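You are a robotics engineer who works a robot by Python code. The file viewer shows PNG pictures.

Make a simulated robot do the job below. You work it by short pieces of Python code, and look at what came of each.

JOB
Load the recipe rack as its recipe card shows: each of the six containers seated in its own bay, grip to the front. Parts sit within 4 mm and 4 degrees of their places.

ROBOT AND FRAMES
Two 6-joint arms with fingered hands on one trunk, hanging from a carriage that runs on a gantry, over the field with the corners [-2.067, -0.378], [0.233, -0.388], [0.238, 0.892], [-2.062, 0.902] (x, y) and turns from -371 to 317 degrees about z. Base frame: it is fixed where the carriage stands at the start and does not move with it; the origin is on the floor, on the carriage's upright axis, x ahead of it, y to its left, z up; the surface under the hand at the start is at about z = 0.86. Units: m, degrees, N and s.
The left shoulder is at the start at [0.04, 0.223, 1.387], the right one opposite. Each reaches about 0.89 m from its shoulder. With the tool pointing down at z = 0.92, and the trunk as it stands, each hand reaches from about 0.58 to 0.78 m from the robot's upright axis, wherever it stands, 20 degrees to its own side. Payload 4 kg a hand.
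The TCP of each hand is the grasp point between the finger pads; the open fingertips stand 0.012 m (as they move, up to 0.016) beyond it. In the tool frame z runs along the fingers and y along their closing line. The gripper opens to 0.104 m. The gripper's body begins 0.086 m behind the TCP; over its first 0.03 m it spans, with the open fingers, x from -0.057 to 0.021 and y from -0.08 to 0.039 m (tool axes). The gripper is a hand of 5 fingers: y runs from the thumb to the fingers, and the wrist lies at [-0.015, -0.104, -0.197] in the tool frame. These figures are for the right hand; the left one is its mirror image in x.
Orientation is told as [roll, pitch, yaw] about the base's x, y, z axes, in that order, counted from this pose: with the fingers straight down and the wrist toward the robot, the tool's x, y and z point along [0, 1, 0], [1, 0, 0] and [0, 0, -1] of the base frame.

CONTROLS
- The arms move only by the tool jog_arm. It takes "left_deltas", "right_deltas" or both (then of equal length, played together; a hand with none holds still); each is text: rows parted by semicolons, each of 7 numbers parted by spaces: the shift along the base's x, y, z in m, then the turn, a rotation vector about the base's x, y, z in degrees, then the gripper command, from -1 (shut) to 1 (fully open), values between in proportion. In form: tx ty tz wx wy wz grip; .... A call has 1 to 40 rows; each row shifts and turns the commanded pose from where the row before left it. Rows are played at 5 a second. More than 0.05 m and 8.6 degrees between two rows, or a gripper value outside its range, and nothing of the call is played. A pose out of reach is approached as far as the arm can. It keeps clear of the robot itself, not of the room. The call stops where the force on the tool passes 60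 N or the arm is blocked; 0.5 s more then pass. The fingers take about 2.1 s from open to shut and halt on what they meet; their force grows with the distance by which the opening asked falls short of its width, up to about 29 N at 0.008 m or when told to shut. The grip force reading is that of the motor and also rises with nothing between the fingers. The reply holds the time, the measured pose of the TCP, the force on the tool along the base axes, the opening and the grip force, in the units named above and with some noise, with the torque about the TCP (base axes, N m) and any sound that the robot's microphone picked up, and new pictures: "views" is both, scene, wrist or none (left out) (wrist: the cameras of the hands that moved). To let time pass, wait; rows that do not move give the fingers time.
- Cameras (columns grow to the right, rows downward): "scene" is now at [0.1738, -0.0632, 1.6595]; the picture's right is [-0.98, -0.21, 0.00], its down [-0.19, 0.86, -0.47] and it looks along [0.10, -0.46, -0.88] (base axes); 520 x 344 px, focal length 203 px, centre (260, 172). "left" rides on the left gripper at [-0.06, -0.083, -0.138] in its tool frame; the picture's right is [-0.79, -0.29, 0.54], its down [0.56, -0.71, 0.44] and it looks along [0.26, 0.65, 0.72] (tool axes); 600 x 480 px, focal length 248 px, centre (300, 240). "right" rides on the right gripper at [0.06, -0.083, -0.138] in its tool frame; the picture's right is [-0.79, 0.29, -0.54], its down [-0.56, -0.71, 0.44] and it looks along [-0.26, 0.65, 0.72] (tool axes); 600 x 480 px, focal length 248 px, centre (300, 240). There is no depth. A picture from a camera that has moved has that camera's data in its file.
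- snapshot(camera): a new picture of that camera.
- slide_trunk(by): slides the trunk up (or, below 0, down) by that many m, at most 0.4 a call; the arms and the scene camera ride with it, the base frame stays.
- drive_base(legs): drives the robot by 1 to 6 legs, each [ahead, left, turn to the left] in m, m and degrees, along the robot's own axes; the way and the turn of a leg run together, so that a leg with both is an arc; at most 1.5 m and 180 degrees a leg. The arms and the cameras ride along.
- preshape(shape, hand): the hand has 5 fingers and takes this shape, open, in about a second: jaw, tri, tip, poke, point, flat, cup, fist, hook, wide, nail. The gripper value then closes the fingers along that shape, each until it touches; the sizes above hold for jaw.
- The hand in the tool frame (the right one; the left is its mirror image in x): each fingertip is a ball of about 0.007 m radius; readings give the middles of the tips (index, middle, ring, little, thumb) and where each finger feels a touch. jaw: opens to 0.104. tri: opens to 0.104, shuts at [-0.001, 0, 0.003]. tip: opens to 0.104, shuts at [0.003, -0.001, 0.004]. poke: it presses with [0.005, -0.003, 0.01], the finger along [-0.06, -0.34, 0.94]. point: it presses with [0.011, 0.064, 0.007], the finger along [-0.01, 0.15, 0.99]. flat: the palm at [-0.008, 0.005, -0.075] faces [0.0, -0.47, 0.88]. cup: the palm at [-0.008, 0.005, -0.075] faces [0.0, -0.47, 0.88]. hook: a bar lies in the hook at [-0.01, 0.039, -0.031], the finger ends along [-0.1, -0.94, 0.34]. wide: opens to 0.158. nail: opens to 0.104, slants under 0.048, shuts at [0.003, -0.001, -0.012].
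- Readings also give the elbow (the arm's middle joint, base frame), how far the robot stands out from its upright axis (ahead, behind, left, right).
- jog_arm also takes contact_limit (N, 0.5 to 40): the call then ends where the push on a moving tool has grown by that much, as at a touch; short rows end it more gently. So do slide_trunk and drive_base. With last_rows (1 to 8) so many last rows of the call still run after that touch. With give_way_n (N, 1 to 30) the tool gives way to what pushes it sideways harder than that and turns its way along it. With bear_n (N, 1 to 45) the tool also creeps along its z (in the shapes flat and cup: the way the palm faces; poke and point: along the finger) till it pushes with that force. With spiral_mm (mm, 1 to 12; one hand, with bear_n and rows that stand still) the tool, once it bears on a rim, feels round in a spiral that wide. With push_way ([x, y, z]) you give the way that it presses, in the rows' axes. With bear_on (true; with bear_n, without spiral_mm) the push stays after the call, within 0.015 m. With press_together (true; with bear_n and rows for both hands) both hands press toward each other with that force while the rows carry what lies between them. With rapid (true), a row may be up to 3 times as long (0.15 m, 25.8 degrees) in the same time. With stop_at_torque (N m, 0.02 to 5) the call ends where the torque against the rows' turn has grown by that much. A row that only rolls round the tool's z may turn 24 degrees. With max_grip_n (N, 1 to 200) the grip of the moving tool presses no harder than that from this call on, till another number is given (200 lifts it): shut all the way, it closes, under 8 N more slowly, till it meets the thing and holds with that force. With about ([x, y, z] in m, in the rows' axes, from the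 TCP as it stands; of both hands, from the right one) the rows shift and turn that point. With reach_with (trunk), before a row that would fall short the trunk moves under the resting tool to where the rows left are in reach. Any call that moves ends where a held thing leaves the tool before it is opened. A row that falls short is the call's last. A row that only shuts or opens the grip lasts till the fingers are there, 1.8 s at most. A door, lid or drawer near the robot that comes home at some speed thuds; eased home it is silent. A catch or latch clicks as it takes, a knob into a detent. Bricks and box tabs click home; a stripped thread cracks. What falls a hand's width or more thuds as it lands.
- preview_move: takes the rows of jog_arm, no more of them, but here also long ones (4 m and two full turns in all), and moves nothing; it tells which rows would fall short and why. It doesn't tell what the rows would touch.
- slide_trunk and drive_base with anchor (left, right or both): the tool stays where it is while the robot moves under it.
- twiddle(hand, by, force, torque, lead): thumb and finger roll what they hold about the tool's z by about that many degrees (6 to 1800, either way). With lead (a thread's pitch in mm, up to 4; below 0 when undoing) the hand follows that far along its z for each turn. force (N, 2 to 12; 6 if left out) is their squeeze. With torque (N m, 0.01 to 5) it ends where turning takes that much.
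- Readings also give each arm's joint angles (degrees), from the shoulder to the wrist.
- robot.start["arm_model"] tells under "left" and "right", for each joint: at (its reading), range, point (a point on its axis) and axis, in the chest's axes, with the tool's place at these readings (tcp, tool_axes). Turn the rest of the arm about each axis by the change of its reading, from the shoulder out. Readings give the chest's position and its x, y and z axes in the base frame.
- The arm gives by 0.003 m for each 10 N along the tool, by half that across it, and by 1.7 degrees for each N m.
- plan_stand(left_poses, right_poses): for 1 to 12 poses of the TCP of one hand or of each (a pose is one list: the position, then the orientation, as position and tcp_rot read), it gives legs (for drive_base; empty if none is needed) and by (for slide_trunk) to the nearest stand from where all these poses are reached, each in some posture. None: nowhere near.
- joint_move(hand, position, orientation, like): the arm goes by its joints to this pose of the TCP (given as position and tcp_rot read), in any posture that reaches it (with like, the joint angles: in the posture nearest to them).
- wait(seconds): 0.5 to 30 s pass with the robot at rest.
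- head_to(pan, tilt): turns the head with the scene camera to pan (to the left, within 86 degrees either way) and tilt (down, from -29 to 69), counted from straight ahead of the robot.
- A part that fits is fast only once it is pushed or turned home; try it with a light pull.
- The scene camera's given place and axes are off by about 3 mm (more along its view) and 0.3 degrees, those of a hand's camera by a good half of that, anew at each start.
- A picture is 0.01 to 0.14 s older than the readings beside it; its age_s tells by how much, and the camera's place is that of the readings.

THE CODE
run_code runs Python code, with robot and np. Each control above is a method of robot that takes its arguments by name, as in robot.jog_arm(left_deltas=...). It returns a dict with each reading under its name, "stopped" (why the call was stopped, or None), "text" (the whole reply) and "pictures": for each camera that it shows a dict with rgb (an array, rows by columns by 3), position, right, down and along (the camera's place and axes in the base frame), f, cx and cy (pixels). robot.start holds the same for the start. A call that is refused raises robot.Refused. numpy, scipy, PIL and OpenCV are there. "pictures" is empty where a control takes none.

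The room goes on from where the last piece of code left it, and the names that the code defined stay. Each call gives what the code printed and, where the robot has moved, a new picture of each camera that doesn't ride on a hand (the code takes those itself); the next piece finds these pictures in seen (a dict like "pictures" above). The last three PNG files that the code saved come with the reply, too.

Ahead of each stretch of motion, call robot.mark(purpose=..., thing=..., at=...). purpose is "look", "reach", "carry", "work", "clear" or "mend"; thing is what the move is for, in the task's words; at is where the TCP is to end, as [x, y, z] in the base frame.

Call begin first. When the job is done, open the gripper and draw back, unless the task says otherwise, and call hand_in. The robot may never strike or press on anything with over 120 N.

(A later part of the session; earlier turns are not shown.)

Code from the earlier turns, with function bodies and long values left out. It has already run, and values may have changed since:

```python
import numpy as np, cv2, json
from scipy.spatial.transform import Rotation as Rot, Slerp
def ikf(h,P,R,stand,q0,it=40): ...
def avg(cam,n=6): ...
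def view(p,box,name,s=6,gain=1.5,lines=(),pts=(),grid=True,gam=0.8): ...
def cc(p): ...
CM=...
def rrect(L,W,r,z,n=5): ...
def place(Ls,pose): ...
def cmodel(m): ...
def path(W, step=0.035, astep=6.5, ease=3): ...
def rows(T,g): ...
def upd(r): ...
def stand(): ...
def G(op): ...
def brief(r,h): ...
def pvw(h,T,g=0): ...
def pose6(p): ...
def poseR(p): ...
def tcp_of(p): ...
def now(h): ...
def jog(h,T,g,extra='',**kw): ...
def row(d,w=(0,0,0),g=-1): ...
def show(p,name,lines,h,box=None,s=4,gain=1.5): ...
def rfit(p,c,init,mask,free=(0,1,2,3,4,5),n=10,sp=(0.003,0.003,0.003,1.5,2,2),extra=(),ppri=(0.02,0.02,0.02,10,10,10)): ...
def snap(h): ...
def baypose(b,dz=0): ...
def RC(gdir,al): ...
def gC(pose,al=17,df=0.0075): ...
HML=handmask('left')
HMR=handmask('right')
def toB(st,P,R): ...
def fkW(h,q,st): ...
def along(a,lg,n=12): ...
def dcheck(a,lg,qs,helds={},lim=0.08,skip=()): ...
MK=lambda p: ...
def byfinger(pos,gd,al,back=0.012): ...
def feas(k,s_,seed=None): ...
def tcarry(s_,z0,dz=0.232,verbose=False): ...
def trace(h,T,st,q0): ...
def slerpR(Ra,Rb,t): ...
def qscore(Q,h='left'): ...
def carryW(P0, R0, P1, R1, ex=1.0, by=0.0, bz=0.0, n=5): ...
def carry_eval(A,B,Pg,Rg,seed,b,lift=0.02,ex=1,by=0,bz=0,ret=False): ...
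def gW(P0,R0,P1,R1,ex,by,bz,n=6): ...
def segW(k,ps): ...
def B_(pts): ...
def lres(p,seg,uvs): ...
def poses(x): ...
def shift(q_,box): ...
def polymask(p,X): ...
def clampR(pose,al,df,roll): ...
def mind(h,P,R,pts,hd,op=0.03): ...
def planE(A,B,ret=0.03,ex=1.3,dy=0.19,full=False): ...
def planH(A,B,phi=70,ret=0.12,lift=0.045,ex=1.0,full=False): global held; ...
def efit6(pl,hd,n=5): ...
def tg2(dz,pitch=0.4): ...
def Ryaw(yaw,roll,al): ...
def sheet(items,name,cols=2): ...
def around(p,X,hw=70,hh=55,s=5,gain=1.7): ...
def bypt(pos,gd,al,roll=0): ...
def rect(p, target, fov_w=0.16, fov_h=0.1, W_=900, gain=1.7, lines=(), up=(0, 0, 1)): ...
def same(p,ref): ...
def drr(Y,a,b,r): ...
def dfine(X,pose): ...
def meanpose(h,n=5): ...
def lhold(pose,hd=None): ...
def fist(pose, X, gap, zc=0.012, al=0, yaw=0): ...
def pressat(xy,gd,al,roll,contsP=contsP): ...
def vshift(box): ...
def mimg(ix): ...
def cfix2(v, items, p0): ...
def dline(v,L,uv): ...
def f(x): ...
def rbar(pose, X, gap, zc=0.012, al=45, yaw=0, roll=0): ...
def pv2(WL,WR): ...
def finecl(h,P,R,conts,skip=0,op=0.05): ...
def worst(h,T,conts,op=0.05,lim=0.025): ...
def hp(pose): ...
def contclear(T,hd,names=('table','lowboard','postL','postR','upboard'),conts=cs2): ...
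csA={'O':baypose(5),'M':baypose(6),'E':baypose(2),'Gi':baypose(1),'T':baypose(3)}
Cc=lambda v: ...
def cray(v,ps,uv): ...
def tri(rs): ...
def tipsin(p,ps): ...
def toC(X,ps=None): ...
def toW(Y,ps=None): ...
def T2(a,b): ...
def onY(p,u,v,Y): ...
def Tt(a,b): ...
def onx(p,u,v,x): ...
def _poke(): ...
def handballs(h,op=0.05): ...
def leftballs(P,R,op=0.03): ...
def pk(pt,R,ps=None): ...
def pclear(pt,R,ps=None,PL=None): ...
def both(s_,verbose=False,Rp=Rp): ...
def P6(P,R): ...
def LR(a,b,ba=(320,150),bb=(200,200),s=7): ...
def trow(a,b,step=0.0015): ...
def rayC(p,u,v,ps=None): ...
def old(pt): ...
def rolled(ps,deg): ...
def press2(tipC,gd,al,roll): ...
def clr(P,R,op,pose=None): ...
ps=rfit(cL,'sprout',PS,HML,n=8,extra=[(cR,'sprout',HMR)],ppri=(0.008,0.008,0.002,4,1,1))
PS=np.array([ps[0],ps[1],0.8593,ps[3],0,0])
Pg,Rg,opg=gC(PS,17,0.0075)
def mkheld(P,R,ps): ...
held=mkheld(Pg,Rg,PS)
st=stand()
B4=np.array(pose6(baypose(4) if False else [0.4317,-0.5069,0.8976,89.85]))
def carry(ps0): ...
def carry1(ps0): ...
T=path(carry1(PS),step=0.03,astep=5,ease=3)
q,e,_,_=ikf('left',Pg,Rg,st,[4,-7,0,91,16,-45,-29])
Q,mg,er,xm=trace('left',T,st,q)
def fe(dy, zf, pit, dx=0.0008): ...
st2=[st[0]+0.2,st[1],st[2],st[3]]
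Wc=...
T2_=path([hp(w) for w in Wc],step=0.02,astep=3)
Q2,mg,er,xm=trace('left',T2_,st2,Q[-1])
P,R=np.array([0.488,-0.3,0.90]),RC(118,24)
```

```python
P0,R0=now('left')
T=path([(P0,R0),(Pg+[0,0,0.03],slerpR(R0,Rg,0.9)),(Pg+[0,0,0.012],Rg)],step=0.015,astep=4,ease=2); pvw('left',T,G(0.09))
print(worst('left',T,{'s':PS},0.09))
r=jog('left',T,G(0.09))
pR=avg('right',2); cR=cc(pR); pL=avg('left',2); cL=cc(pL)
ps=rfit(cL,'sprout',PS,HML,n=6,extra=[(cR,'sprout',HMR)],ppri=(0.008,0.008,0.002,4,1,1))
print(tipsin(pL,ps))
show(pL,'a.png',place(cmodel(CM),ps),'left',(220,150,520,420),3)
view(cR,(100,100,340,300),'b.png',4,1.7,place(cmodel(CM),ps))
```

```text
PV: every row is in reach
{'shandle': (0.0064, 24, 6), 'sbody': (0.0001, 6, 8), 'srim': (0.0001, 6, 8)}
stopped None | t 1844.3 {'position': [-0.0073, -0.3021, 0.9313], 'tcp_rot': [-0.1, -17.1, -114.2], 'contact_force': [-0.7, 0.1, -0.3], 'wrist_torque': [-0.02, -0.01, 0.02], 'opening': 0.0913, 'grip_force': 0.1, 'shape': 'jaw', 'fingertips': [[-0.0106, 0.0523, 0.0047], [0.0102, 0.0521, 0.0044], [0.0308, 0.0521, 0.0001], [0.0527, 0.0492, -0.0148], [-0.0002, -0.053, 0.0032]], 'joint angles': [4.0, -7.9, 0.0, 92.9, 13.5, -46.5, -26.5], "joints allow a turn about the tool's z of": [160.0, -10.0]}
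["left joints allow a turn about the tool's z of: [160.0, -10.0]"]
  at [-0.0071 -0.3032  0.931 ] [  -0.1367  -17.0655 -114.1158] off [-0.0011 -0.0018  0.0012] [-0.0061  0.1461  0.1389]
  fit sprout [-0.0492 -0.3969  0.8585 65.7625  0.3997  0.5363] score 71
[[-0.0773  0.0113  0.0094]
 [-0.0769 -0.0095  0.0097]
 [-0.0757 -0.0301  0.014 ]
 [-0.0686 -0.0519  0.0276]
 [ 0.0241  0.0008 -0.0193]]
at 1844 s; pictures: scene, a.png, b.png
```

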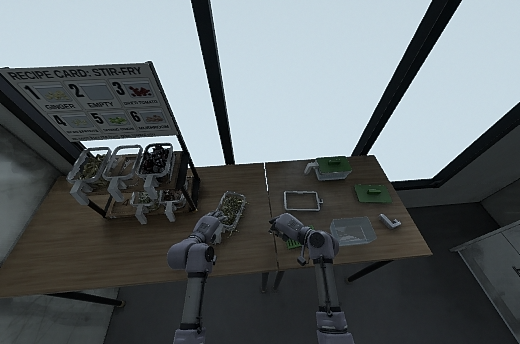

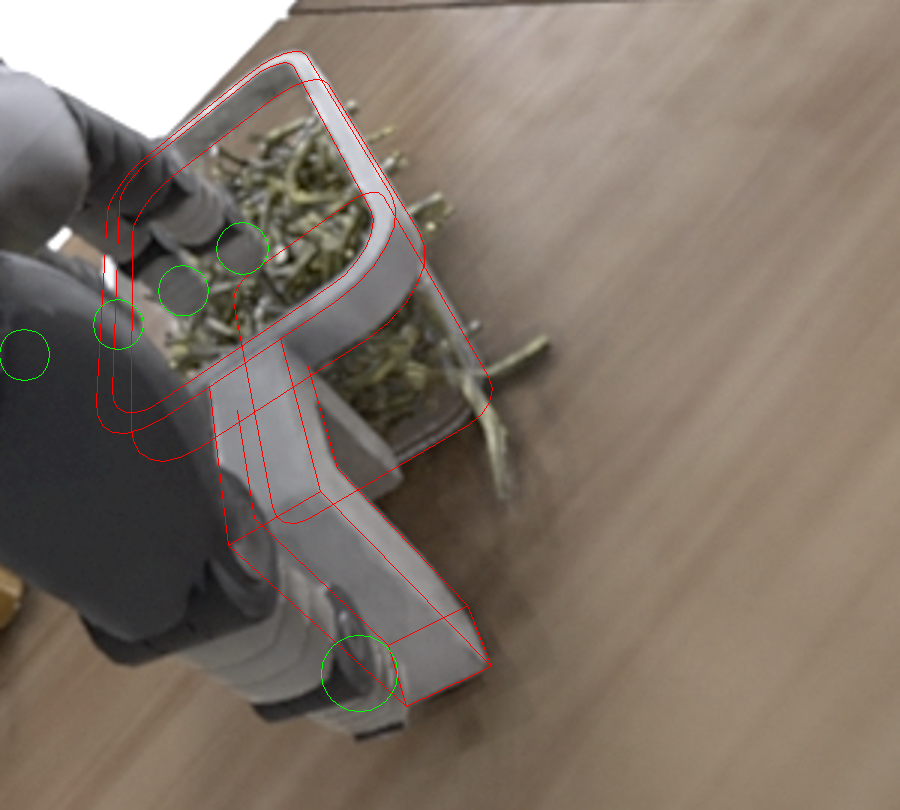

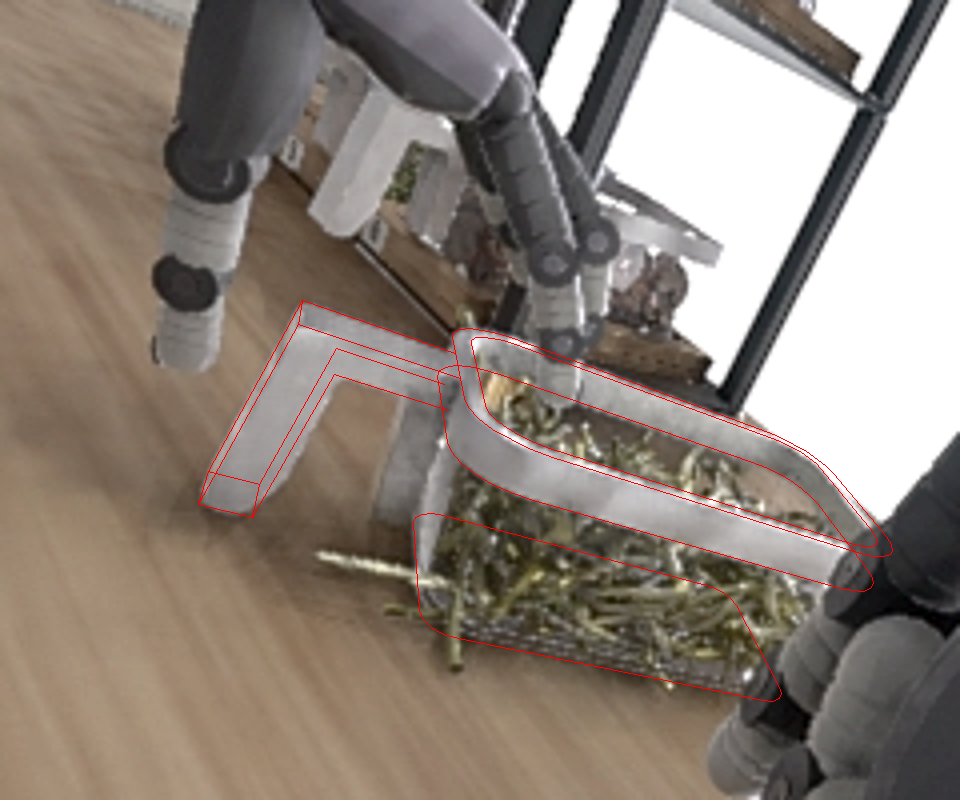

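```python
PS=np.array([ps[0],ps[1],0.8588,ps[3],0,0]); Pg,Rg,opg=gC(PS,17,0.0075)
P0,R0=tcp_of(pL); Pg2=Pg+poseR(PS)@np.array([0,-0.0003,0])
d=Pg2-P0; print(d)
rs=[row(d*0.35,g=G(0.085)),row(d*0.4,g=G(0.08)),row(d*0.25,g=G(0.075)),row((0,0,0),g=G(0.07)),row((0,0,0),g=-1),row((0,0,0),g=-1)]
r=upd(robot.jog_arm(left_deltas='; '.join(rs),max_grip_n=26)); brief(r,'left')
pR=avg('right',1); cR=cc(pR); pL=avg('left',1); cL=cc(pL)
ps=rfit(cL,'sprout',PS,HML,n=5,extra=[(cR,'sprout',HMR)],ppri=(0.008,0.008,0.002,4,2,2))
print(tipsin(pL,ps))
show(pL,'a.png',place(cmodel(CM),ps),'left',(220,150,520,420),3)
view(cR,(100,100,340,300),'b.png',4,1.7,place(cmodel(CM),ps))
```

```text
[ 0.001   0.0016 -0.0137]
stopped None | t 1846.7 {'position': [-0.0052, -0.301, 0.9172], 'tcp_rot': [0.0, -16.8, -114.2], 'contact_force': [0.9, 1.3, 1.6], 'mean force': [-0.11, 0.29, 0.65], 'wrist_torque': [0.11, -0.16, 0.03], 'opening': 0.0531, 'grip_force': 26.1, 'shape': 'jaw', 'fingertips': [[-0.0094, 0.0353, 0.0037], [0.0095, 0.0372, 0.0039], [0.0294, 0.0386, -0.0008], [0.0494, 0.0342, -0.0126], [-0.0008, -0.0344, 0.0032]], 'touch': [[-0.0087, 0.0323, 0.0035], [0.0105, 0.0335, 0.0033], [0.029, 0.0327, -0.0007], [0.0506, 0.0366, -0.0058], [0.0001, -0.0283, 0.0051]], 'joint angles': [3.9, -7.6, 0.0, 90.6, 14.2, -44.3, -27.2], "joints allow a turn about the tool's z of": [160.0, -10.0]}
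["left joints allow a turn about the tool's z of: [160.0, -10.0]"]
  fit sprout [-0.0495 -0.3977  0.8587 65.9571  0.5761  0.4829] score 64
[[-0.0578  0.0094 -0.0086]
 [-0.0598 -0.0094 -0.0081]
 [-0.0598 -0.0293 -0.0029]
 [-0.0524 -0.0492  0.0074]
 [ 0.0092  0.0004 -0.0275]]
at 1848 s; pictures: scene, a.png, b.png
```

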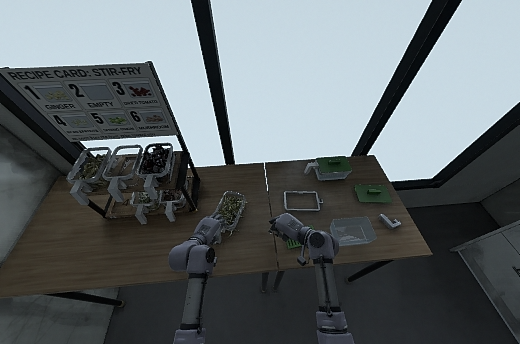

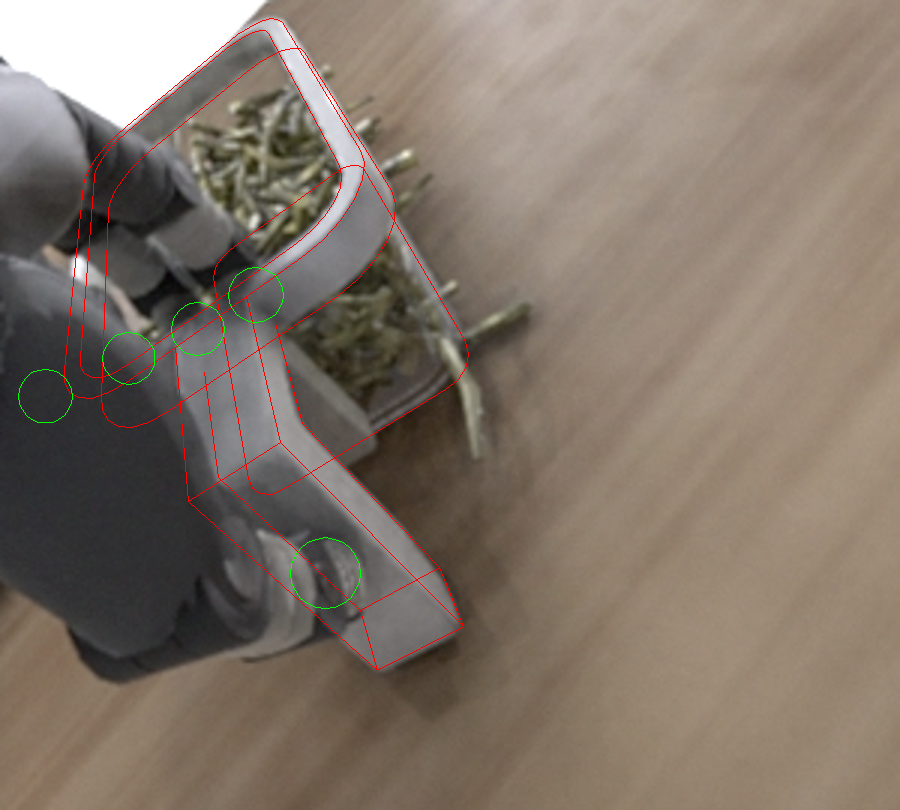

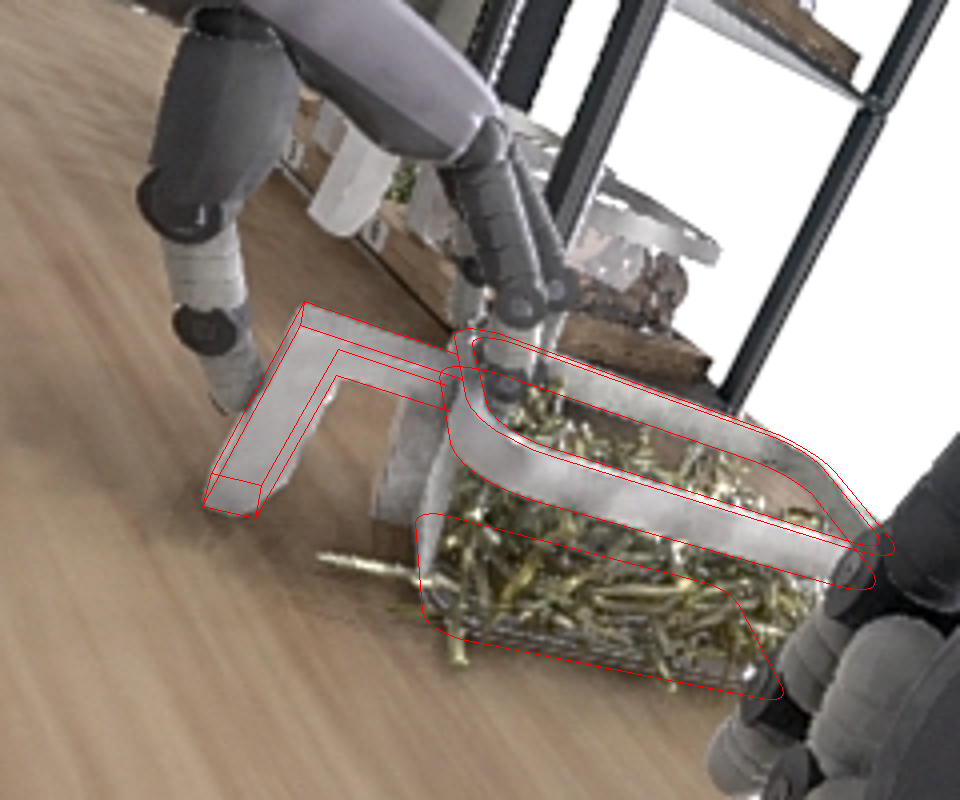

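```python
P0,R0=tcp_of(pL); PSg=np.array(ps); held=mkheld(P0,R0,PSg)
robot.mark(purpose='carry',thing='bean sprouts container',at=[float(x) for x in hp(B4)[0]])
W=carry1(np.array([*PSg[:4],0,0])); W[0]=(P0,R0)
T=path(W,step=0.03,astep=5,ease=3)
r=upd(robot.jog_arm(left_deltas=rows(T,-1))); brief(r,'left')
assert r['stopped'] is None and r['left_opening']>0.043
h=np.radians(st[2]); d=np.array([0.2,0.0]); leg=[float(d@[np.cos(h),np.sin(h)]),float(d@[-np.sin(h),np.cos(h)]),0]
r=upd(robot.drive_base(legs=[leg])); brief(r,'left'); print(r['chest position'],r['robot x, y, heading'])
assert r['stopped'] is None and r['left_opening']>0.043
P0,R0=now('left')
pre=fe(0.175,0.024,3)
T=path([(P0,R0),hp([0.42,-0.28,0.942,89,2,0]),hp(pre)],step=0.025,astep=4,ease=2)
r=upd(robot.jog_arm(left_deltas=rows(T,-1))); brief(r,'left')
pL=snap('left'); cL=cc(pL); pR=snap('right'); cR=cc(pR)
P0,R0=tcp_of(pL); ini=np.array([*(P0+R0@held[0]),*Rot.from_matrix(R0@held[1]).as_euler('ZYX',degrees=True)]); print(ini)
ps=rfit(cL,'sprout',ini,HML,n=6,ppri=(0.008,0.008,0.008,4,4,4))
print(tipsin(pL,ps))
show(pL,'a.png',place(cmodel(CM),ps),'left',(220,100,520,420),3)
view(cR,(0,0,340,300),'b.png',3,1.7,place(cmodel(CM),ps))
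```

```text
stopped None | t 1851.7 {'position': [0.1793, -0.1469, 1.0142], 'tcp_rot': [0.5, -16.0, -94.4], 'contact_force': [-0.4, -1.3, -2.3], 'wrist_torque': [0.22, -0.01, -0.04], 'opening': 0.0474, 'grip_force': 25.9, 'shape': 'jaw', 'fingertips': [[-0.0094, 0.0347, 0.004], [0.0096, 0.0366, 0.0045], [0.0294, 0.0386, -0.0008], [0.0489, 0.028, -0.0121], [0.0039, -0.0338, 0.0026]], 'touch': [[-0.0085, 0.0312, 0.0033], [0.0105, 0.0324, 0.0033], [0.0297, 0.0336, -0.0015], None, [0.0029, -0.0306, 0.0045]], 'joint angles': [-29.9, 22.2, 0.0, 128.4, 2.1, -45.4, 20.9], "joints allow a turn about the tool's z of": [130.0, -120.0]}
["left joints allow a turn about the tool's z of: [130.0, -120.0]"]
stopped None | t 1854.0 {'position': [0.3845, -0.1484, 1.0154], 'tcp_rot': [0.4, -16.1, -94.6], 'contact_force': [-0.7, -0.8, -2.0], 'wrist_torque': [0.22, -0.03, -0.12], 'opening': 0.0474, 'grip_force': 26.5, 'shape': 'jaw', 'fingertips': [[-0.0094, 0.0347, 0.004], [0.0096, 0.0366, 0.0045], [0.0294, 0.0386, -0.0008], [0.0489, 0.028, -0.0121], [0.0039, -0.0338, 0.0026]], 'touch': [[-0.0082, 0.0313, 0.0034], [0.0107, 0.0321, 0.0036], [0.0288, 0.0344, -0.0012], None, [0.0027, -0.0283, 0.0053]], 'joint angles': [-29.9, 22.0, 0.0, 128.6, 2.0, -45.6, 20.7]}
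[0.085, 0.2613, 1.4426] [0.0846, 0.2592, -95.6]
stopped None | t 1857.1 {'position': [0.4337, -0.224, 0.9801], 'tcp_rot': [1.0, -19.0, -90.5], 'contact_force': [1.0, 0.0, -2.3], 'wrist_torque': [0.21, -0.01, -0.08], 'opening': 0.0471, 'grip_force': 26.0, 'shape': 'jaw', 'fingertips': [[-0.0094, 0.0347, 0.004], [0.0096, 0.0366, 0.0045], [0.0294, 0.0386, -0.0008], [0.0489, 0.028, -0.0121], [0.0039, -0.0333, 0.0034]], 'touch': [[-0.0084, 0.031, 0.0033], [0.0102, 0.0323, 0.0035], [0.0292, 0.034, 0.0], None, [0.0032, -0.0292, 0.0044]], 'joint angles': [-18.5, 24.6, 0.0, 110.8, 3.3, -37.1, 23.4], "joints allow a turn about the tool's z of": [140.0, -140.0]}
["left joints allow a turn about the tool's z of: [140.0, -140.0]"]
[ 0.4331 -0.3308  0.9258 89.9347  2.759  -0.1569]
  fit sprout [ 0.4289 -0.3298  0.929  86.7398  4.0008 -0.7788] score 27
[[-0.0599  0.0086 -0.0108]
 [-0.0608 -0.0105 -0.0107]
 [-0.0604 -0.0302 -0.005 ]
 [-0.0462 -0.049   0.0033]
 [ 0.0066 -0.0013 -0.0277]]
at 1859 s; pictures: scene, a.png, b.png
```

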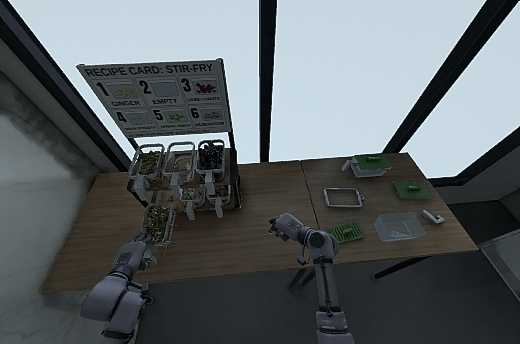

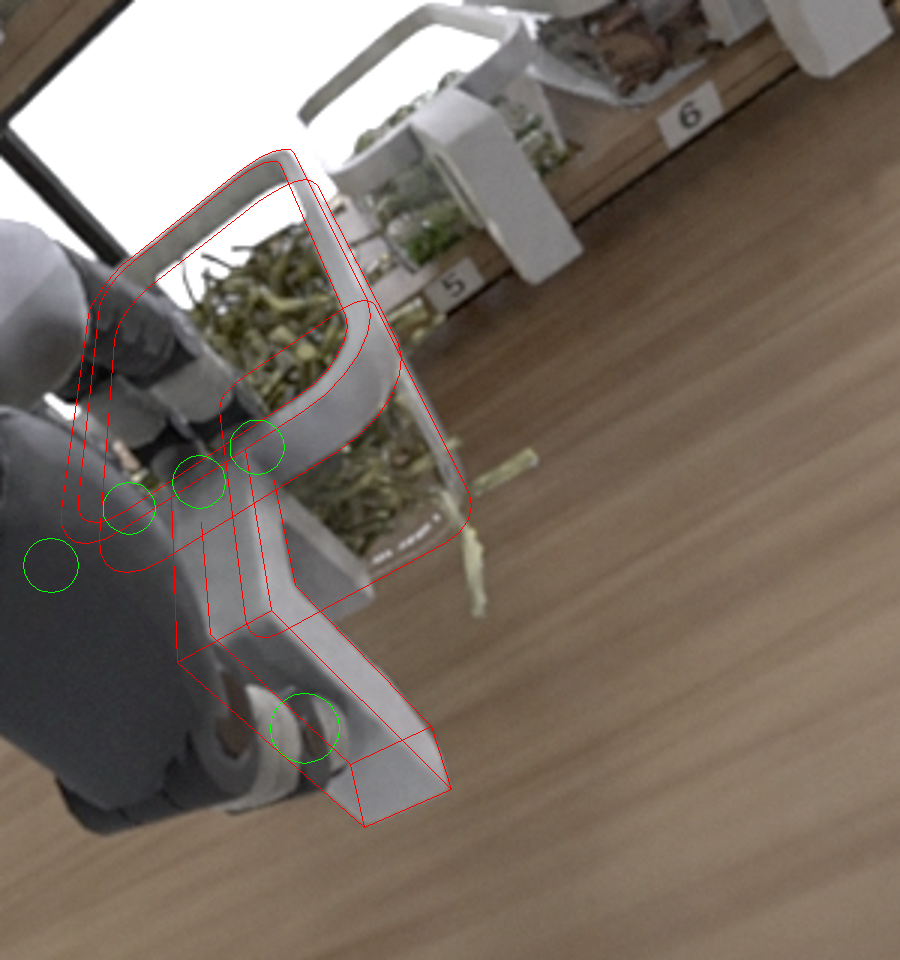

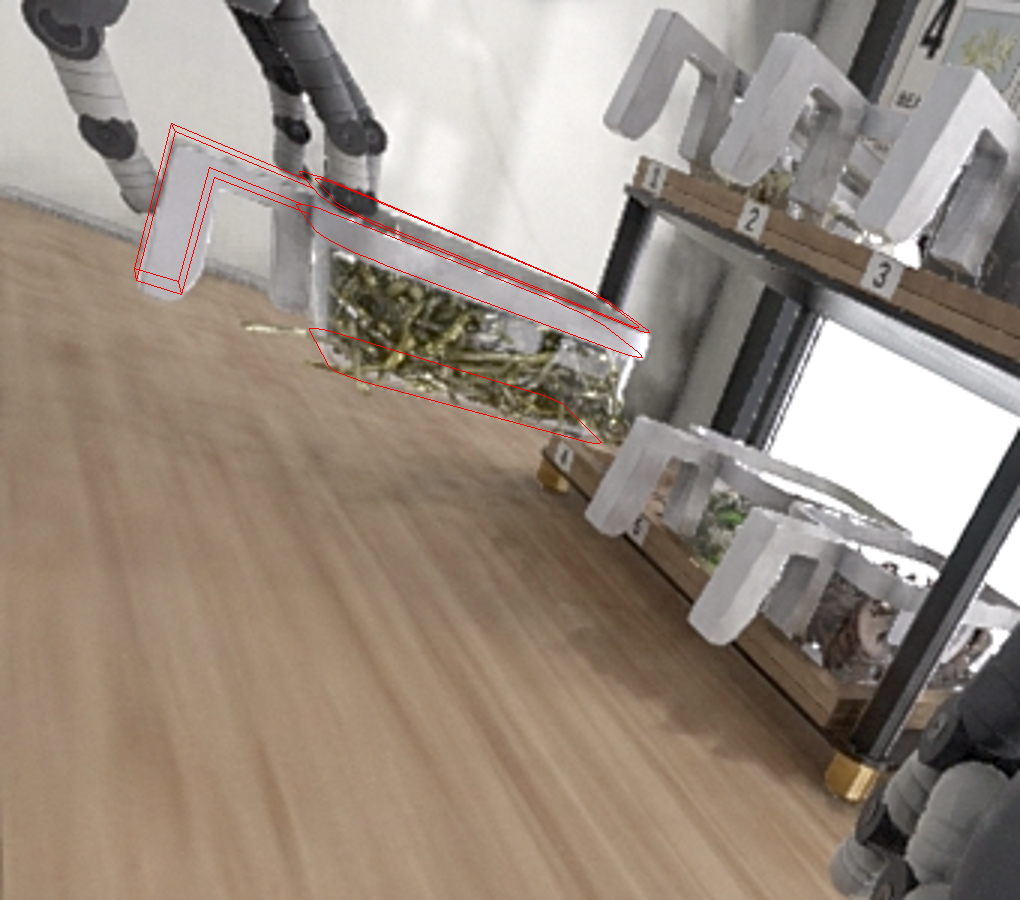

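```python
held=mkheld(P0,R0,np.array(ps))
Ta=path([(P0,R0),hp(fe(0.12,0.023,4.5,0.0015)),hp(fe(0.04,0.02,5,0.0015))],step=0.02,astep=3,ease=2)
Tb=path([Ta[-1],hp(fe(-0.013,0.0185,5.5,0.001))],step=0.005,astep=3,ease=1)
print(worst('left',Ta+Tb,csA,0.047,0.016))
r=upd(robot.jog_arm(left_deltas=rows(Ta,-1))); assert r['stopped'] is None; print(r['left_contact_force'],r['left_opening'])
r=upd(robot.jog_arm(left_deltas=rows(Tb,-1),contact_limit=5)); brief(r,'left')
pL=snap('left'); cL=cc(pL); pR=snap('right'); cR=cc(pR)
P0,R0=tcp_of(pL); ini=np.array([*(P0+R0@held[0]),*Rot.from_matrix(R0@held[1]).as_euler('ZYX',degrees=True)]); print(ini, fe(-0.013,0.0185,5.5,0.001))
ps=rfit(cL,'sprout',ini,HML,n=6,ppri=(0.005,0.005,0.005,2,2,2))
print(tipsin(pL,ps)); print('front edge',toW((0.071,0,0),np.array(ps))-toW((0.071,0,0),B4),'back edge',toW((-0.071,0,0),np.array(ps))-toW((-0.071,0,0),B4))
BL=[(rrect(0.150,0.0908,0.001,0.013)@poseR(B4).T+B4[:3],(0,255,255)),(np.array([[0.126,-0.416,0.9106],[0.504,-0.416,0.9106]]),(0,255,255))]
show(pL,'a.png',place(cmodel(CM),ps)+BL+place(cmodel(CM),csA['O']),'left',(220,60,560,420),3)
view(cR,(60,20,300,220),'b.png',4,1.7,place(cmodel(CM),ps))
```

```text
{'postL': (0.011, 20, 20), 'Gihandle': (0.0109, 29, 22), 'upboard': (0.0125, 3, 22)}
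[0.1, 0.9, -1.9] 0.0464
stopped None | t 1868.4 {'position': [0.4314, -0.4116, 0.9692], 'tcp_rot': [-0.4, -20.3, -87.1], 'contact_force': [0.7, 0.4, -2.1], 'wrist_torque': [0.24, 0.0, -0.14], 'opening': 0.0468, 'grip_force': 26.1, 'shape': 'jaw', 'fingertips': [[-0.0083, 0.0346, 0.0036], [0.0096, 0.0366, 0.0045], [0.0294, 0.0386, -0.0008], [0.0489, 0.028, -0.0121], [0.0039, -0.0333, 0.0034]], 'touch': [[-0.0081, 0.03, 0.0028], [0.0103, 0.0307, 0.0039], [0.0295, 0.0325, 0.0007], None, [0.004, -0.0294, 0.0054]], 'joint angles': [16.9, 14.7, 0.0, 74.0, 7.9, -34.1, 7.8], "joints allow a turn about the tool's z of": [90.0, -130.0]}
["left joints allow a turn about the tool's z of: [90.0, -130.0]"]
[ 0.4319 -0.5205  0.9212 89.8133  5.5113  0.408 ] [ 0.4327 -0.5196  0.9229 89.85    5.5     0.    ]
  fit sprout [ 0.4304 -0.5212  0.9222 89.1769  6.4611  1.006 ] score 27
[[-0.06    0.0074 -0.0104]
 [-0.061  -0.0106 -0.0105]
 [-0.0604 -0.0303 -0.0045]
 [-0.0462 -0.0488  0.0042]
 [ 0.0066 -0.0009 -0.0264]]
front edge [-0.0005 -0.0148  0.0167] back edge [-0.0022 -0.0138  0.0326]
at 1870 s; pictures: scene, a.png, b.png
```

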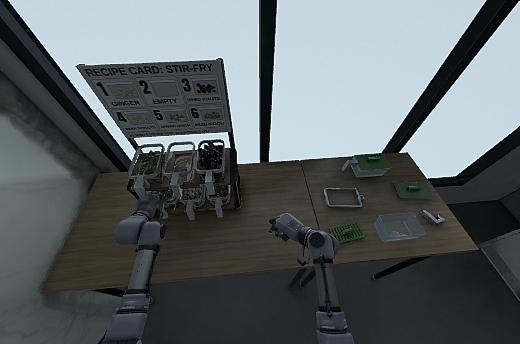

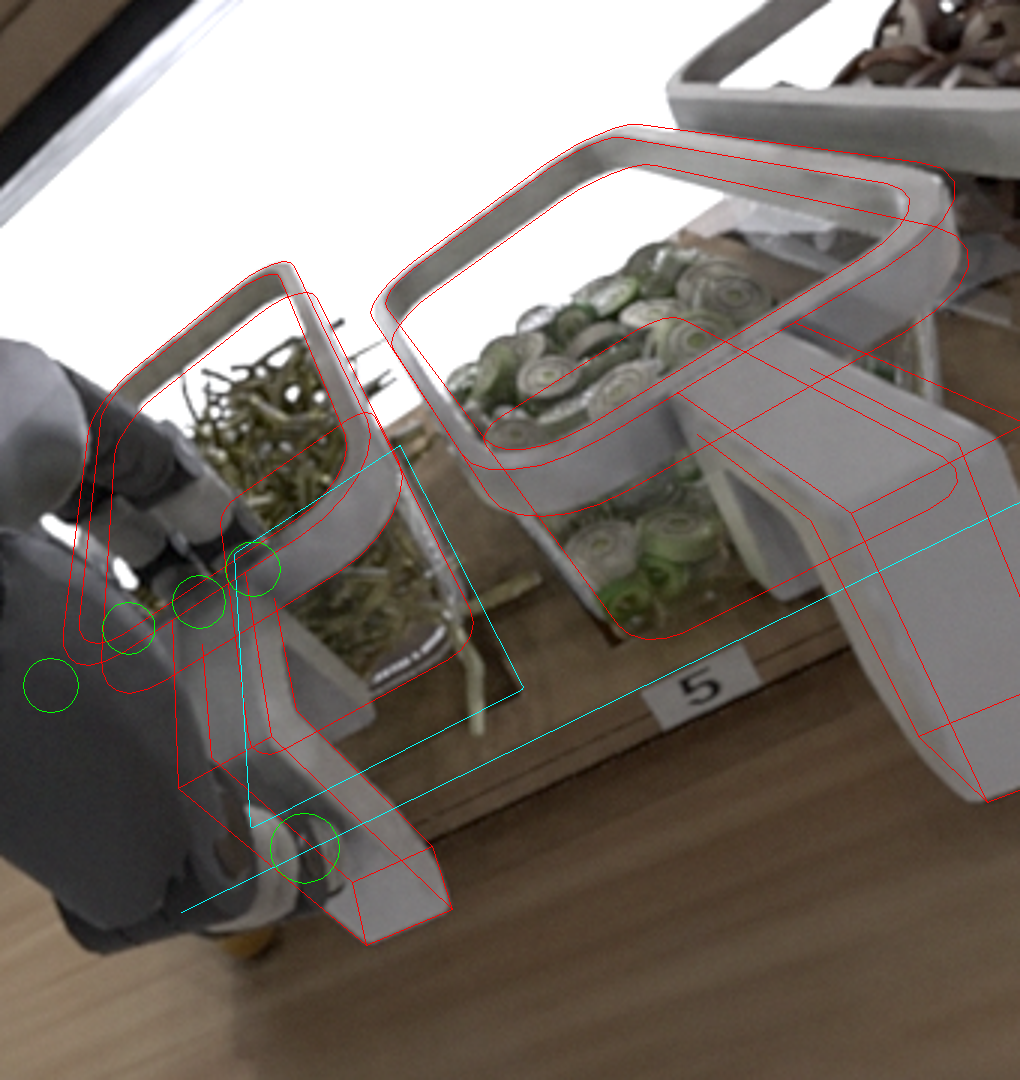

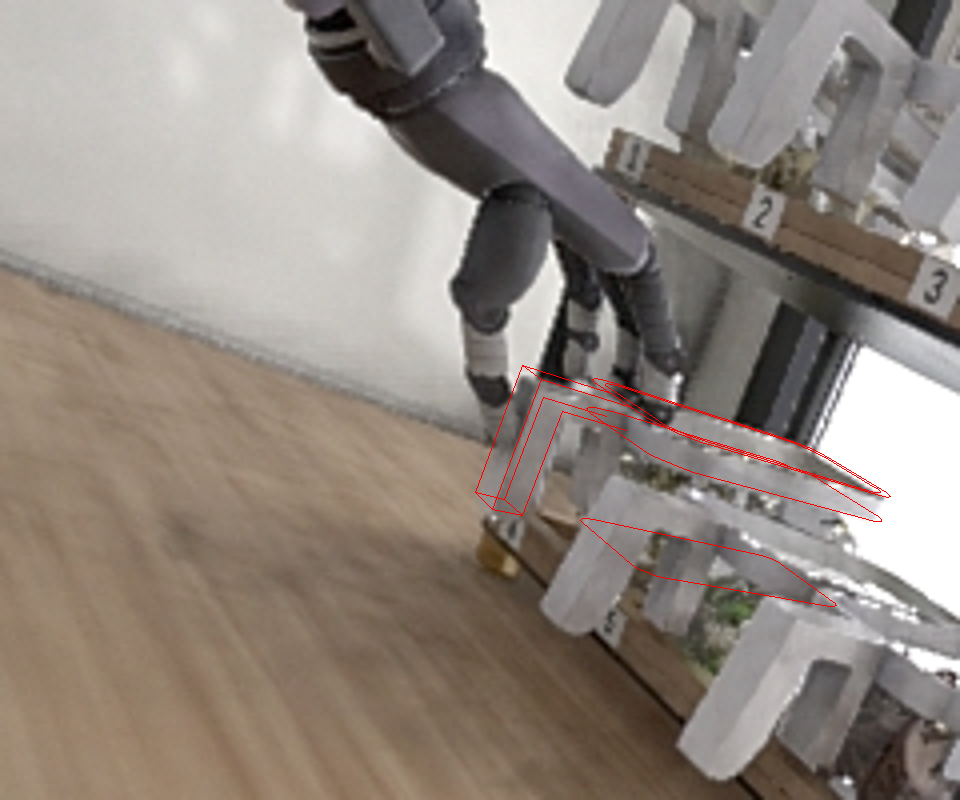

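```python
held=mkheld(P0,R0,np.array(ps))
Ta=path([(P0,R0),hp(fe(-0.0145,0.0025,6,0.0012))],step=0.003,astep=1,ease=1)
r=upd(robot.jog_arm(left_deltas=rows(Ta,-1),contact_limit=8)); brief(r,'left')
pL=snap('left'); cL=cc(pL); P0,R0=tcp_of(pL); ini=np.array([*(P0+R0@held[0]),*Rot.from_matrix(R0@held[1]).as_euler('ZYX',degrees=True)])
ps=np.array(rfit(cL,'sprout',ini,HML,n=3,ppri=(0.004,0.004,0.004,2,2,2)))
fe_=toW((0.071,0,0),ps)-toW((0.071,0,0),B4); print('front edge',fe_)
show(pL,'a.png',place(cmodel(CM),ps)+BL,'left',(260,180,440,380),5,2.2)
if r['stopped'] is None and fe_[2]<0.0065 and r['left_opening']>0.043:
    n=int(round((0.0045-fe_[1])/0.002))
    r=upd(robot.jog_arm(left_deltas='; '.join([row((0,0.002,0))]*n),contact_limit=5.5)); brief(r,'left')
    pL=snap('left'); cL=cc(pL); P0,R0=tcp_of(pL); ini=np.array([*(P0+R0@held[0]),*Rot.from_matrix(R0@held[1]).as_euler('ZYX',degrees=True)])
    ps=np.array(rfit(cL,'sprout',ini,HML,n=4,ppri=(0.004,0.004,0.004,2,2,2)))
    print('front edge',toW((0.071,0,0),ps)-toW((0.071,0,0),B4),'back edge',toW((-0.071,0,0),ps)-toW((-0.071,0,0),B4)); print(tipsin(pL,ps))
    show(pL,'b.png',place(cmodel(CM),ps)+BL,'left',(260,180,440,380),5,2.2)
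```

```text
stopped None | t 1875.8 {'position': [0.4315, -0.4111, 0.9565], 'tcp_rot': [0.9, -20.4, -86.7], 'contact_force': [-0.7, -0.9, -0.7], 'wrist_torque': [0.15, 0.06, -0.1], 'opening': 0.0466, 'grip_force': 25.7, 'shape': 'jaw', 'fingertips': [[-0.0083, 0.0346, 0.0036], [0.0096, 0.0366, 0.0045], [0.0294, 0.0386, -0.0008], [0.0489, 0.028, -0.0121], [0.0039, -0.0333, 0.0034]], 'touch': [[-0.0083, 0.0296, 0.0027], [0.0101, 0.0305, 0.0048], [0.0303, 0.0327, 0.0011], None, [0.0043, -0.0287, 0.0049]], 'joint angles': [17.1, 13.5, 0.0, 70.9, 4.0, -31.6, 9.5], "joints allow a turn about the tool's z of": [90.0, -120.0]}
["left joints allow a turn about the tool's z of: [90.0, -120.0]"]
  fit sprout [ 0.4262 -0.5209  0.9097 87.7923  6.951   0.8969] score 22
front edge [-0.003  -0.0146  0.0035]
stopped None | t 1880.3 {'position': [0.4323, -0.3949, 0.9548], 'tcp_rot': [1.0, -20.8, -86.4], 'contact_force': [0.4, -2.6, 0.9], 'wrist_torque': [-0.01, 0.02, -0.09], 'opening': 0.0462, 'grip_force': 25.7, 'shape': 'jaw', 'fingertips': [[-0.0083, 0.0346, 0.0036], [0.0096, 0.0366, 0.0045], [0.0294, 0.0386, -0.0008], [0.0489, 0.028, -0.0121], [0.0039, -0.0333, 0.0034]], 'touch': [[-0.0081, 0.03, 0.0043], [0.0098, 0.0312, 0.0041], [0.0299, 0.033, 0.0003], None, [0.003, -0.028, 0.0046]], 'joint angles': [13.2, 14.1, 0.0, 75.8, 3.3, -32.3, 11.2], "joints allow a turn about the tool's z of": [100.0, -130.0]}
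["left joints allow a turn about the tool's z of: [100.0, -130.0]"]
  fit sprout [ 0.4263 -0.5031  0.9138 87.9328  8.5842  1.4234] score 23
front edge [-0.003   0.003   0.0056] back edge [-0.0077  0.0047  0.0268]
[[-0.0607  0.0052 -0.0126]
 [-0.0611 -0.0128 -0.0121]
 [-0.0601 -0.0323 -0.0054]
 [-0.0455 -0.0499  0.0045]
 [ 0.0066 -0.0014 -0.0263]]
at 1881 s; pictures: scene, a.png, b.png
```

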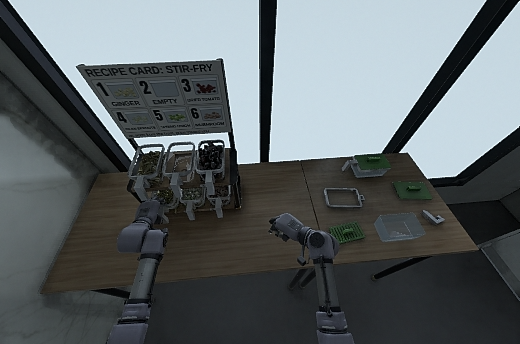

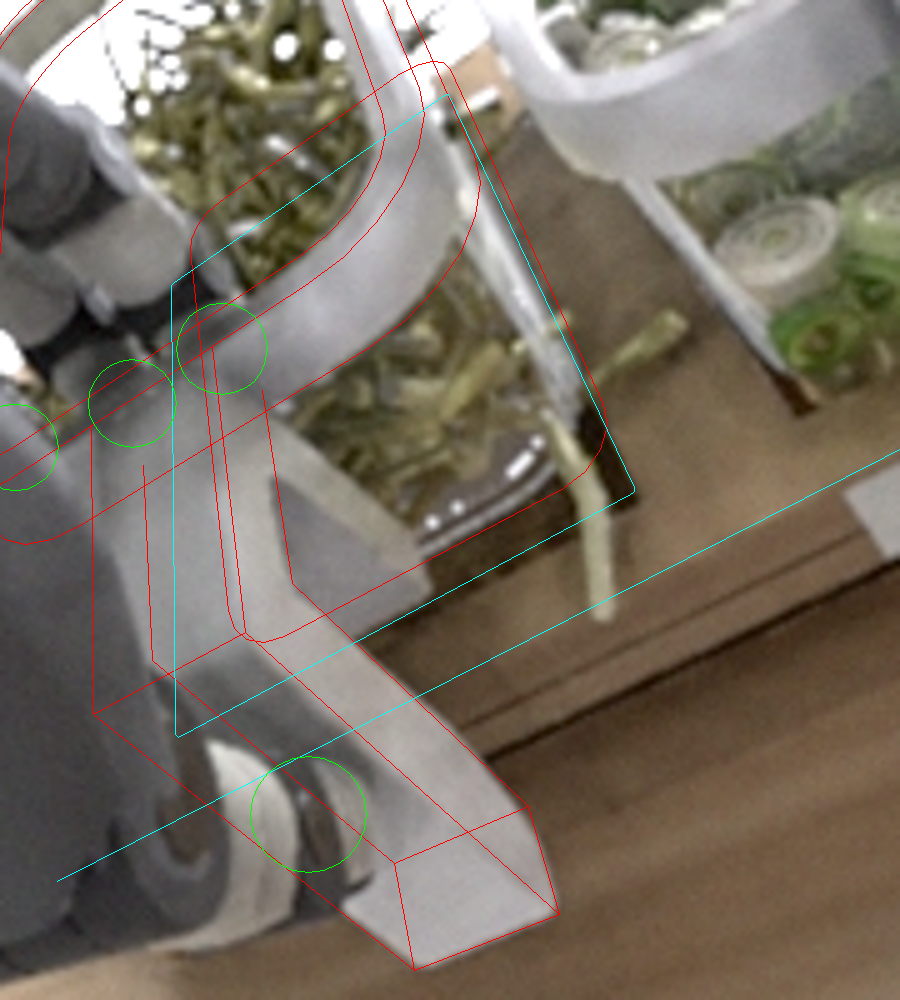

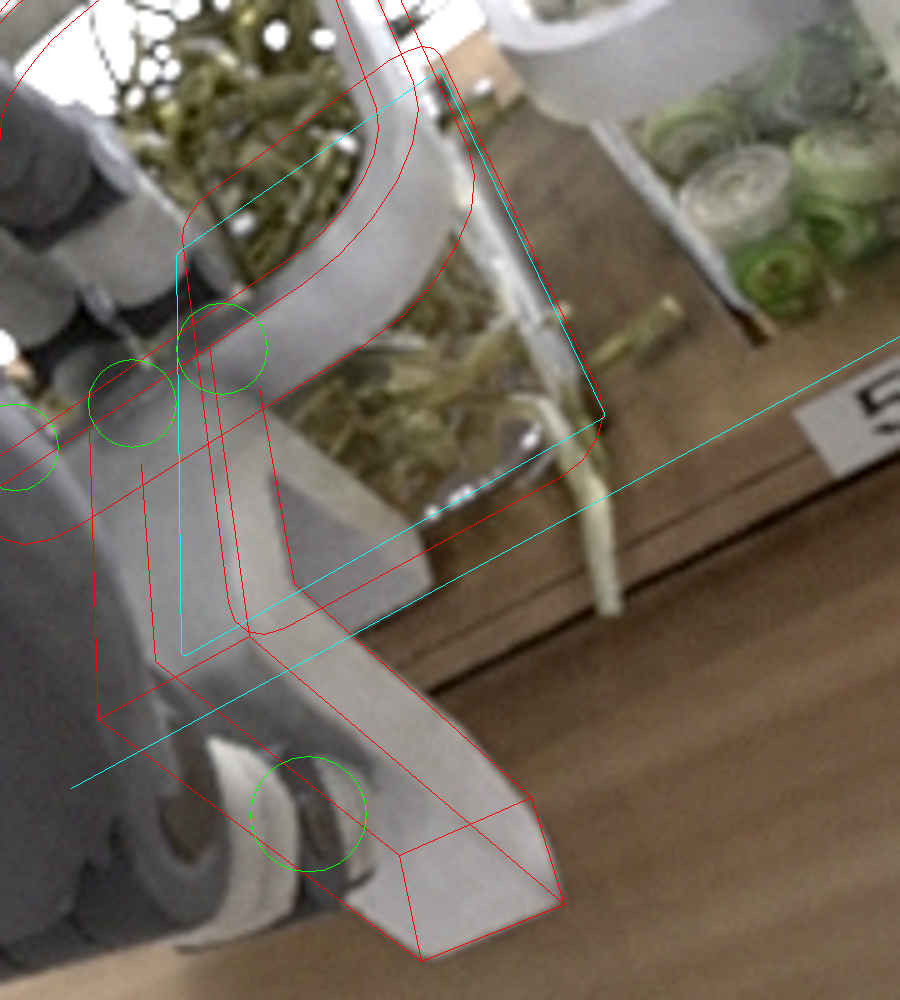

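```python
pL=avg('left',2); cL=cc(pL); P0,R0=tcp_of(pL); ini=np.array([*(P0+R0@held[0]),*Rot.from_matrix(R0@held[1]).as_euler('ZYX',degrees=True)]); print(ini)
ps=np.array(rfit(cL,'sprout',ini,HML,n=14,sp=(0.002,0.002,0.002,1.2,1.5,1.5),ppri=(0.005,0.005,0.005,3,3,3)))
print('front edge',toW((0.071,0,0),ps)-toW((0.071,0,0),B4),'back edge',toW((-0.071,0,0),ps)-toW((-0.071,0,0),B4)); print(tipsin(pL,ps))
show(pL,'a.png',place(cmodel(CM),ps)+BL,'left',(230,120,430,380),5,1.6)
view(cL,(230,120,430,380),'b.png',5,1.6)
```

```text
[ 0.4334 -0.5021  0.9092 89.8948  6.7451 -0.4274]
  fit sprout [ 0.4305 -0.5038  0.9134 89.7881  9.052   2.0502] score 29
front edge [-0.0011  0.0022  0.0046] back edge [-0.0013  0.004   0.027 ]
[[-0.0603  0.0074 -0.0119]
 [-0.0613 -0.0106 -0.0112]
 [-0.0609 -0.03   -0.0044]
 [-0.047  -0.048   0.0057]
 [ 0.0069 -0.0013 -0.0248]]
at 1886 s; pictures: a.png, b.png
```

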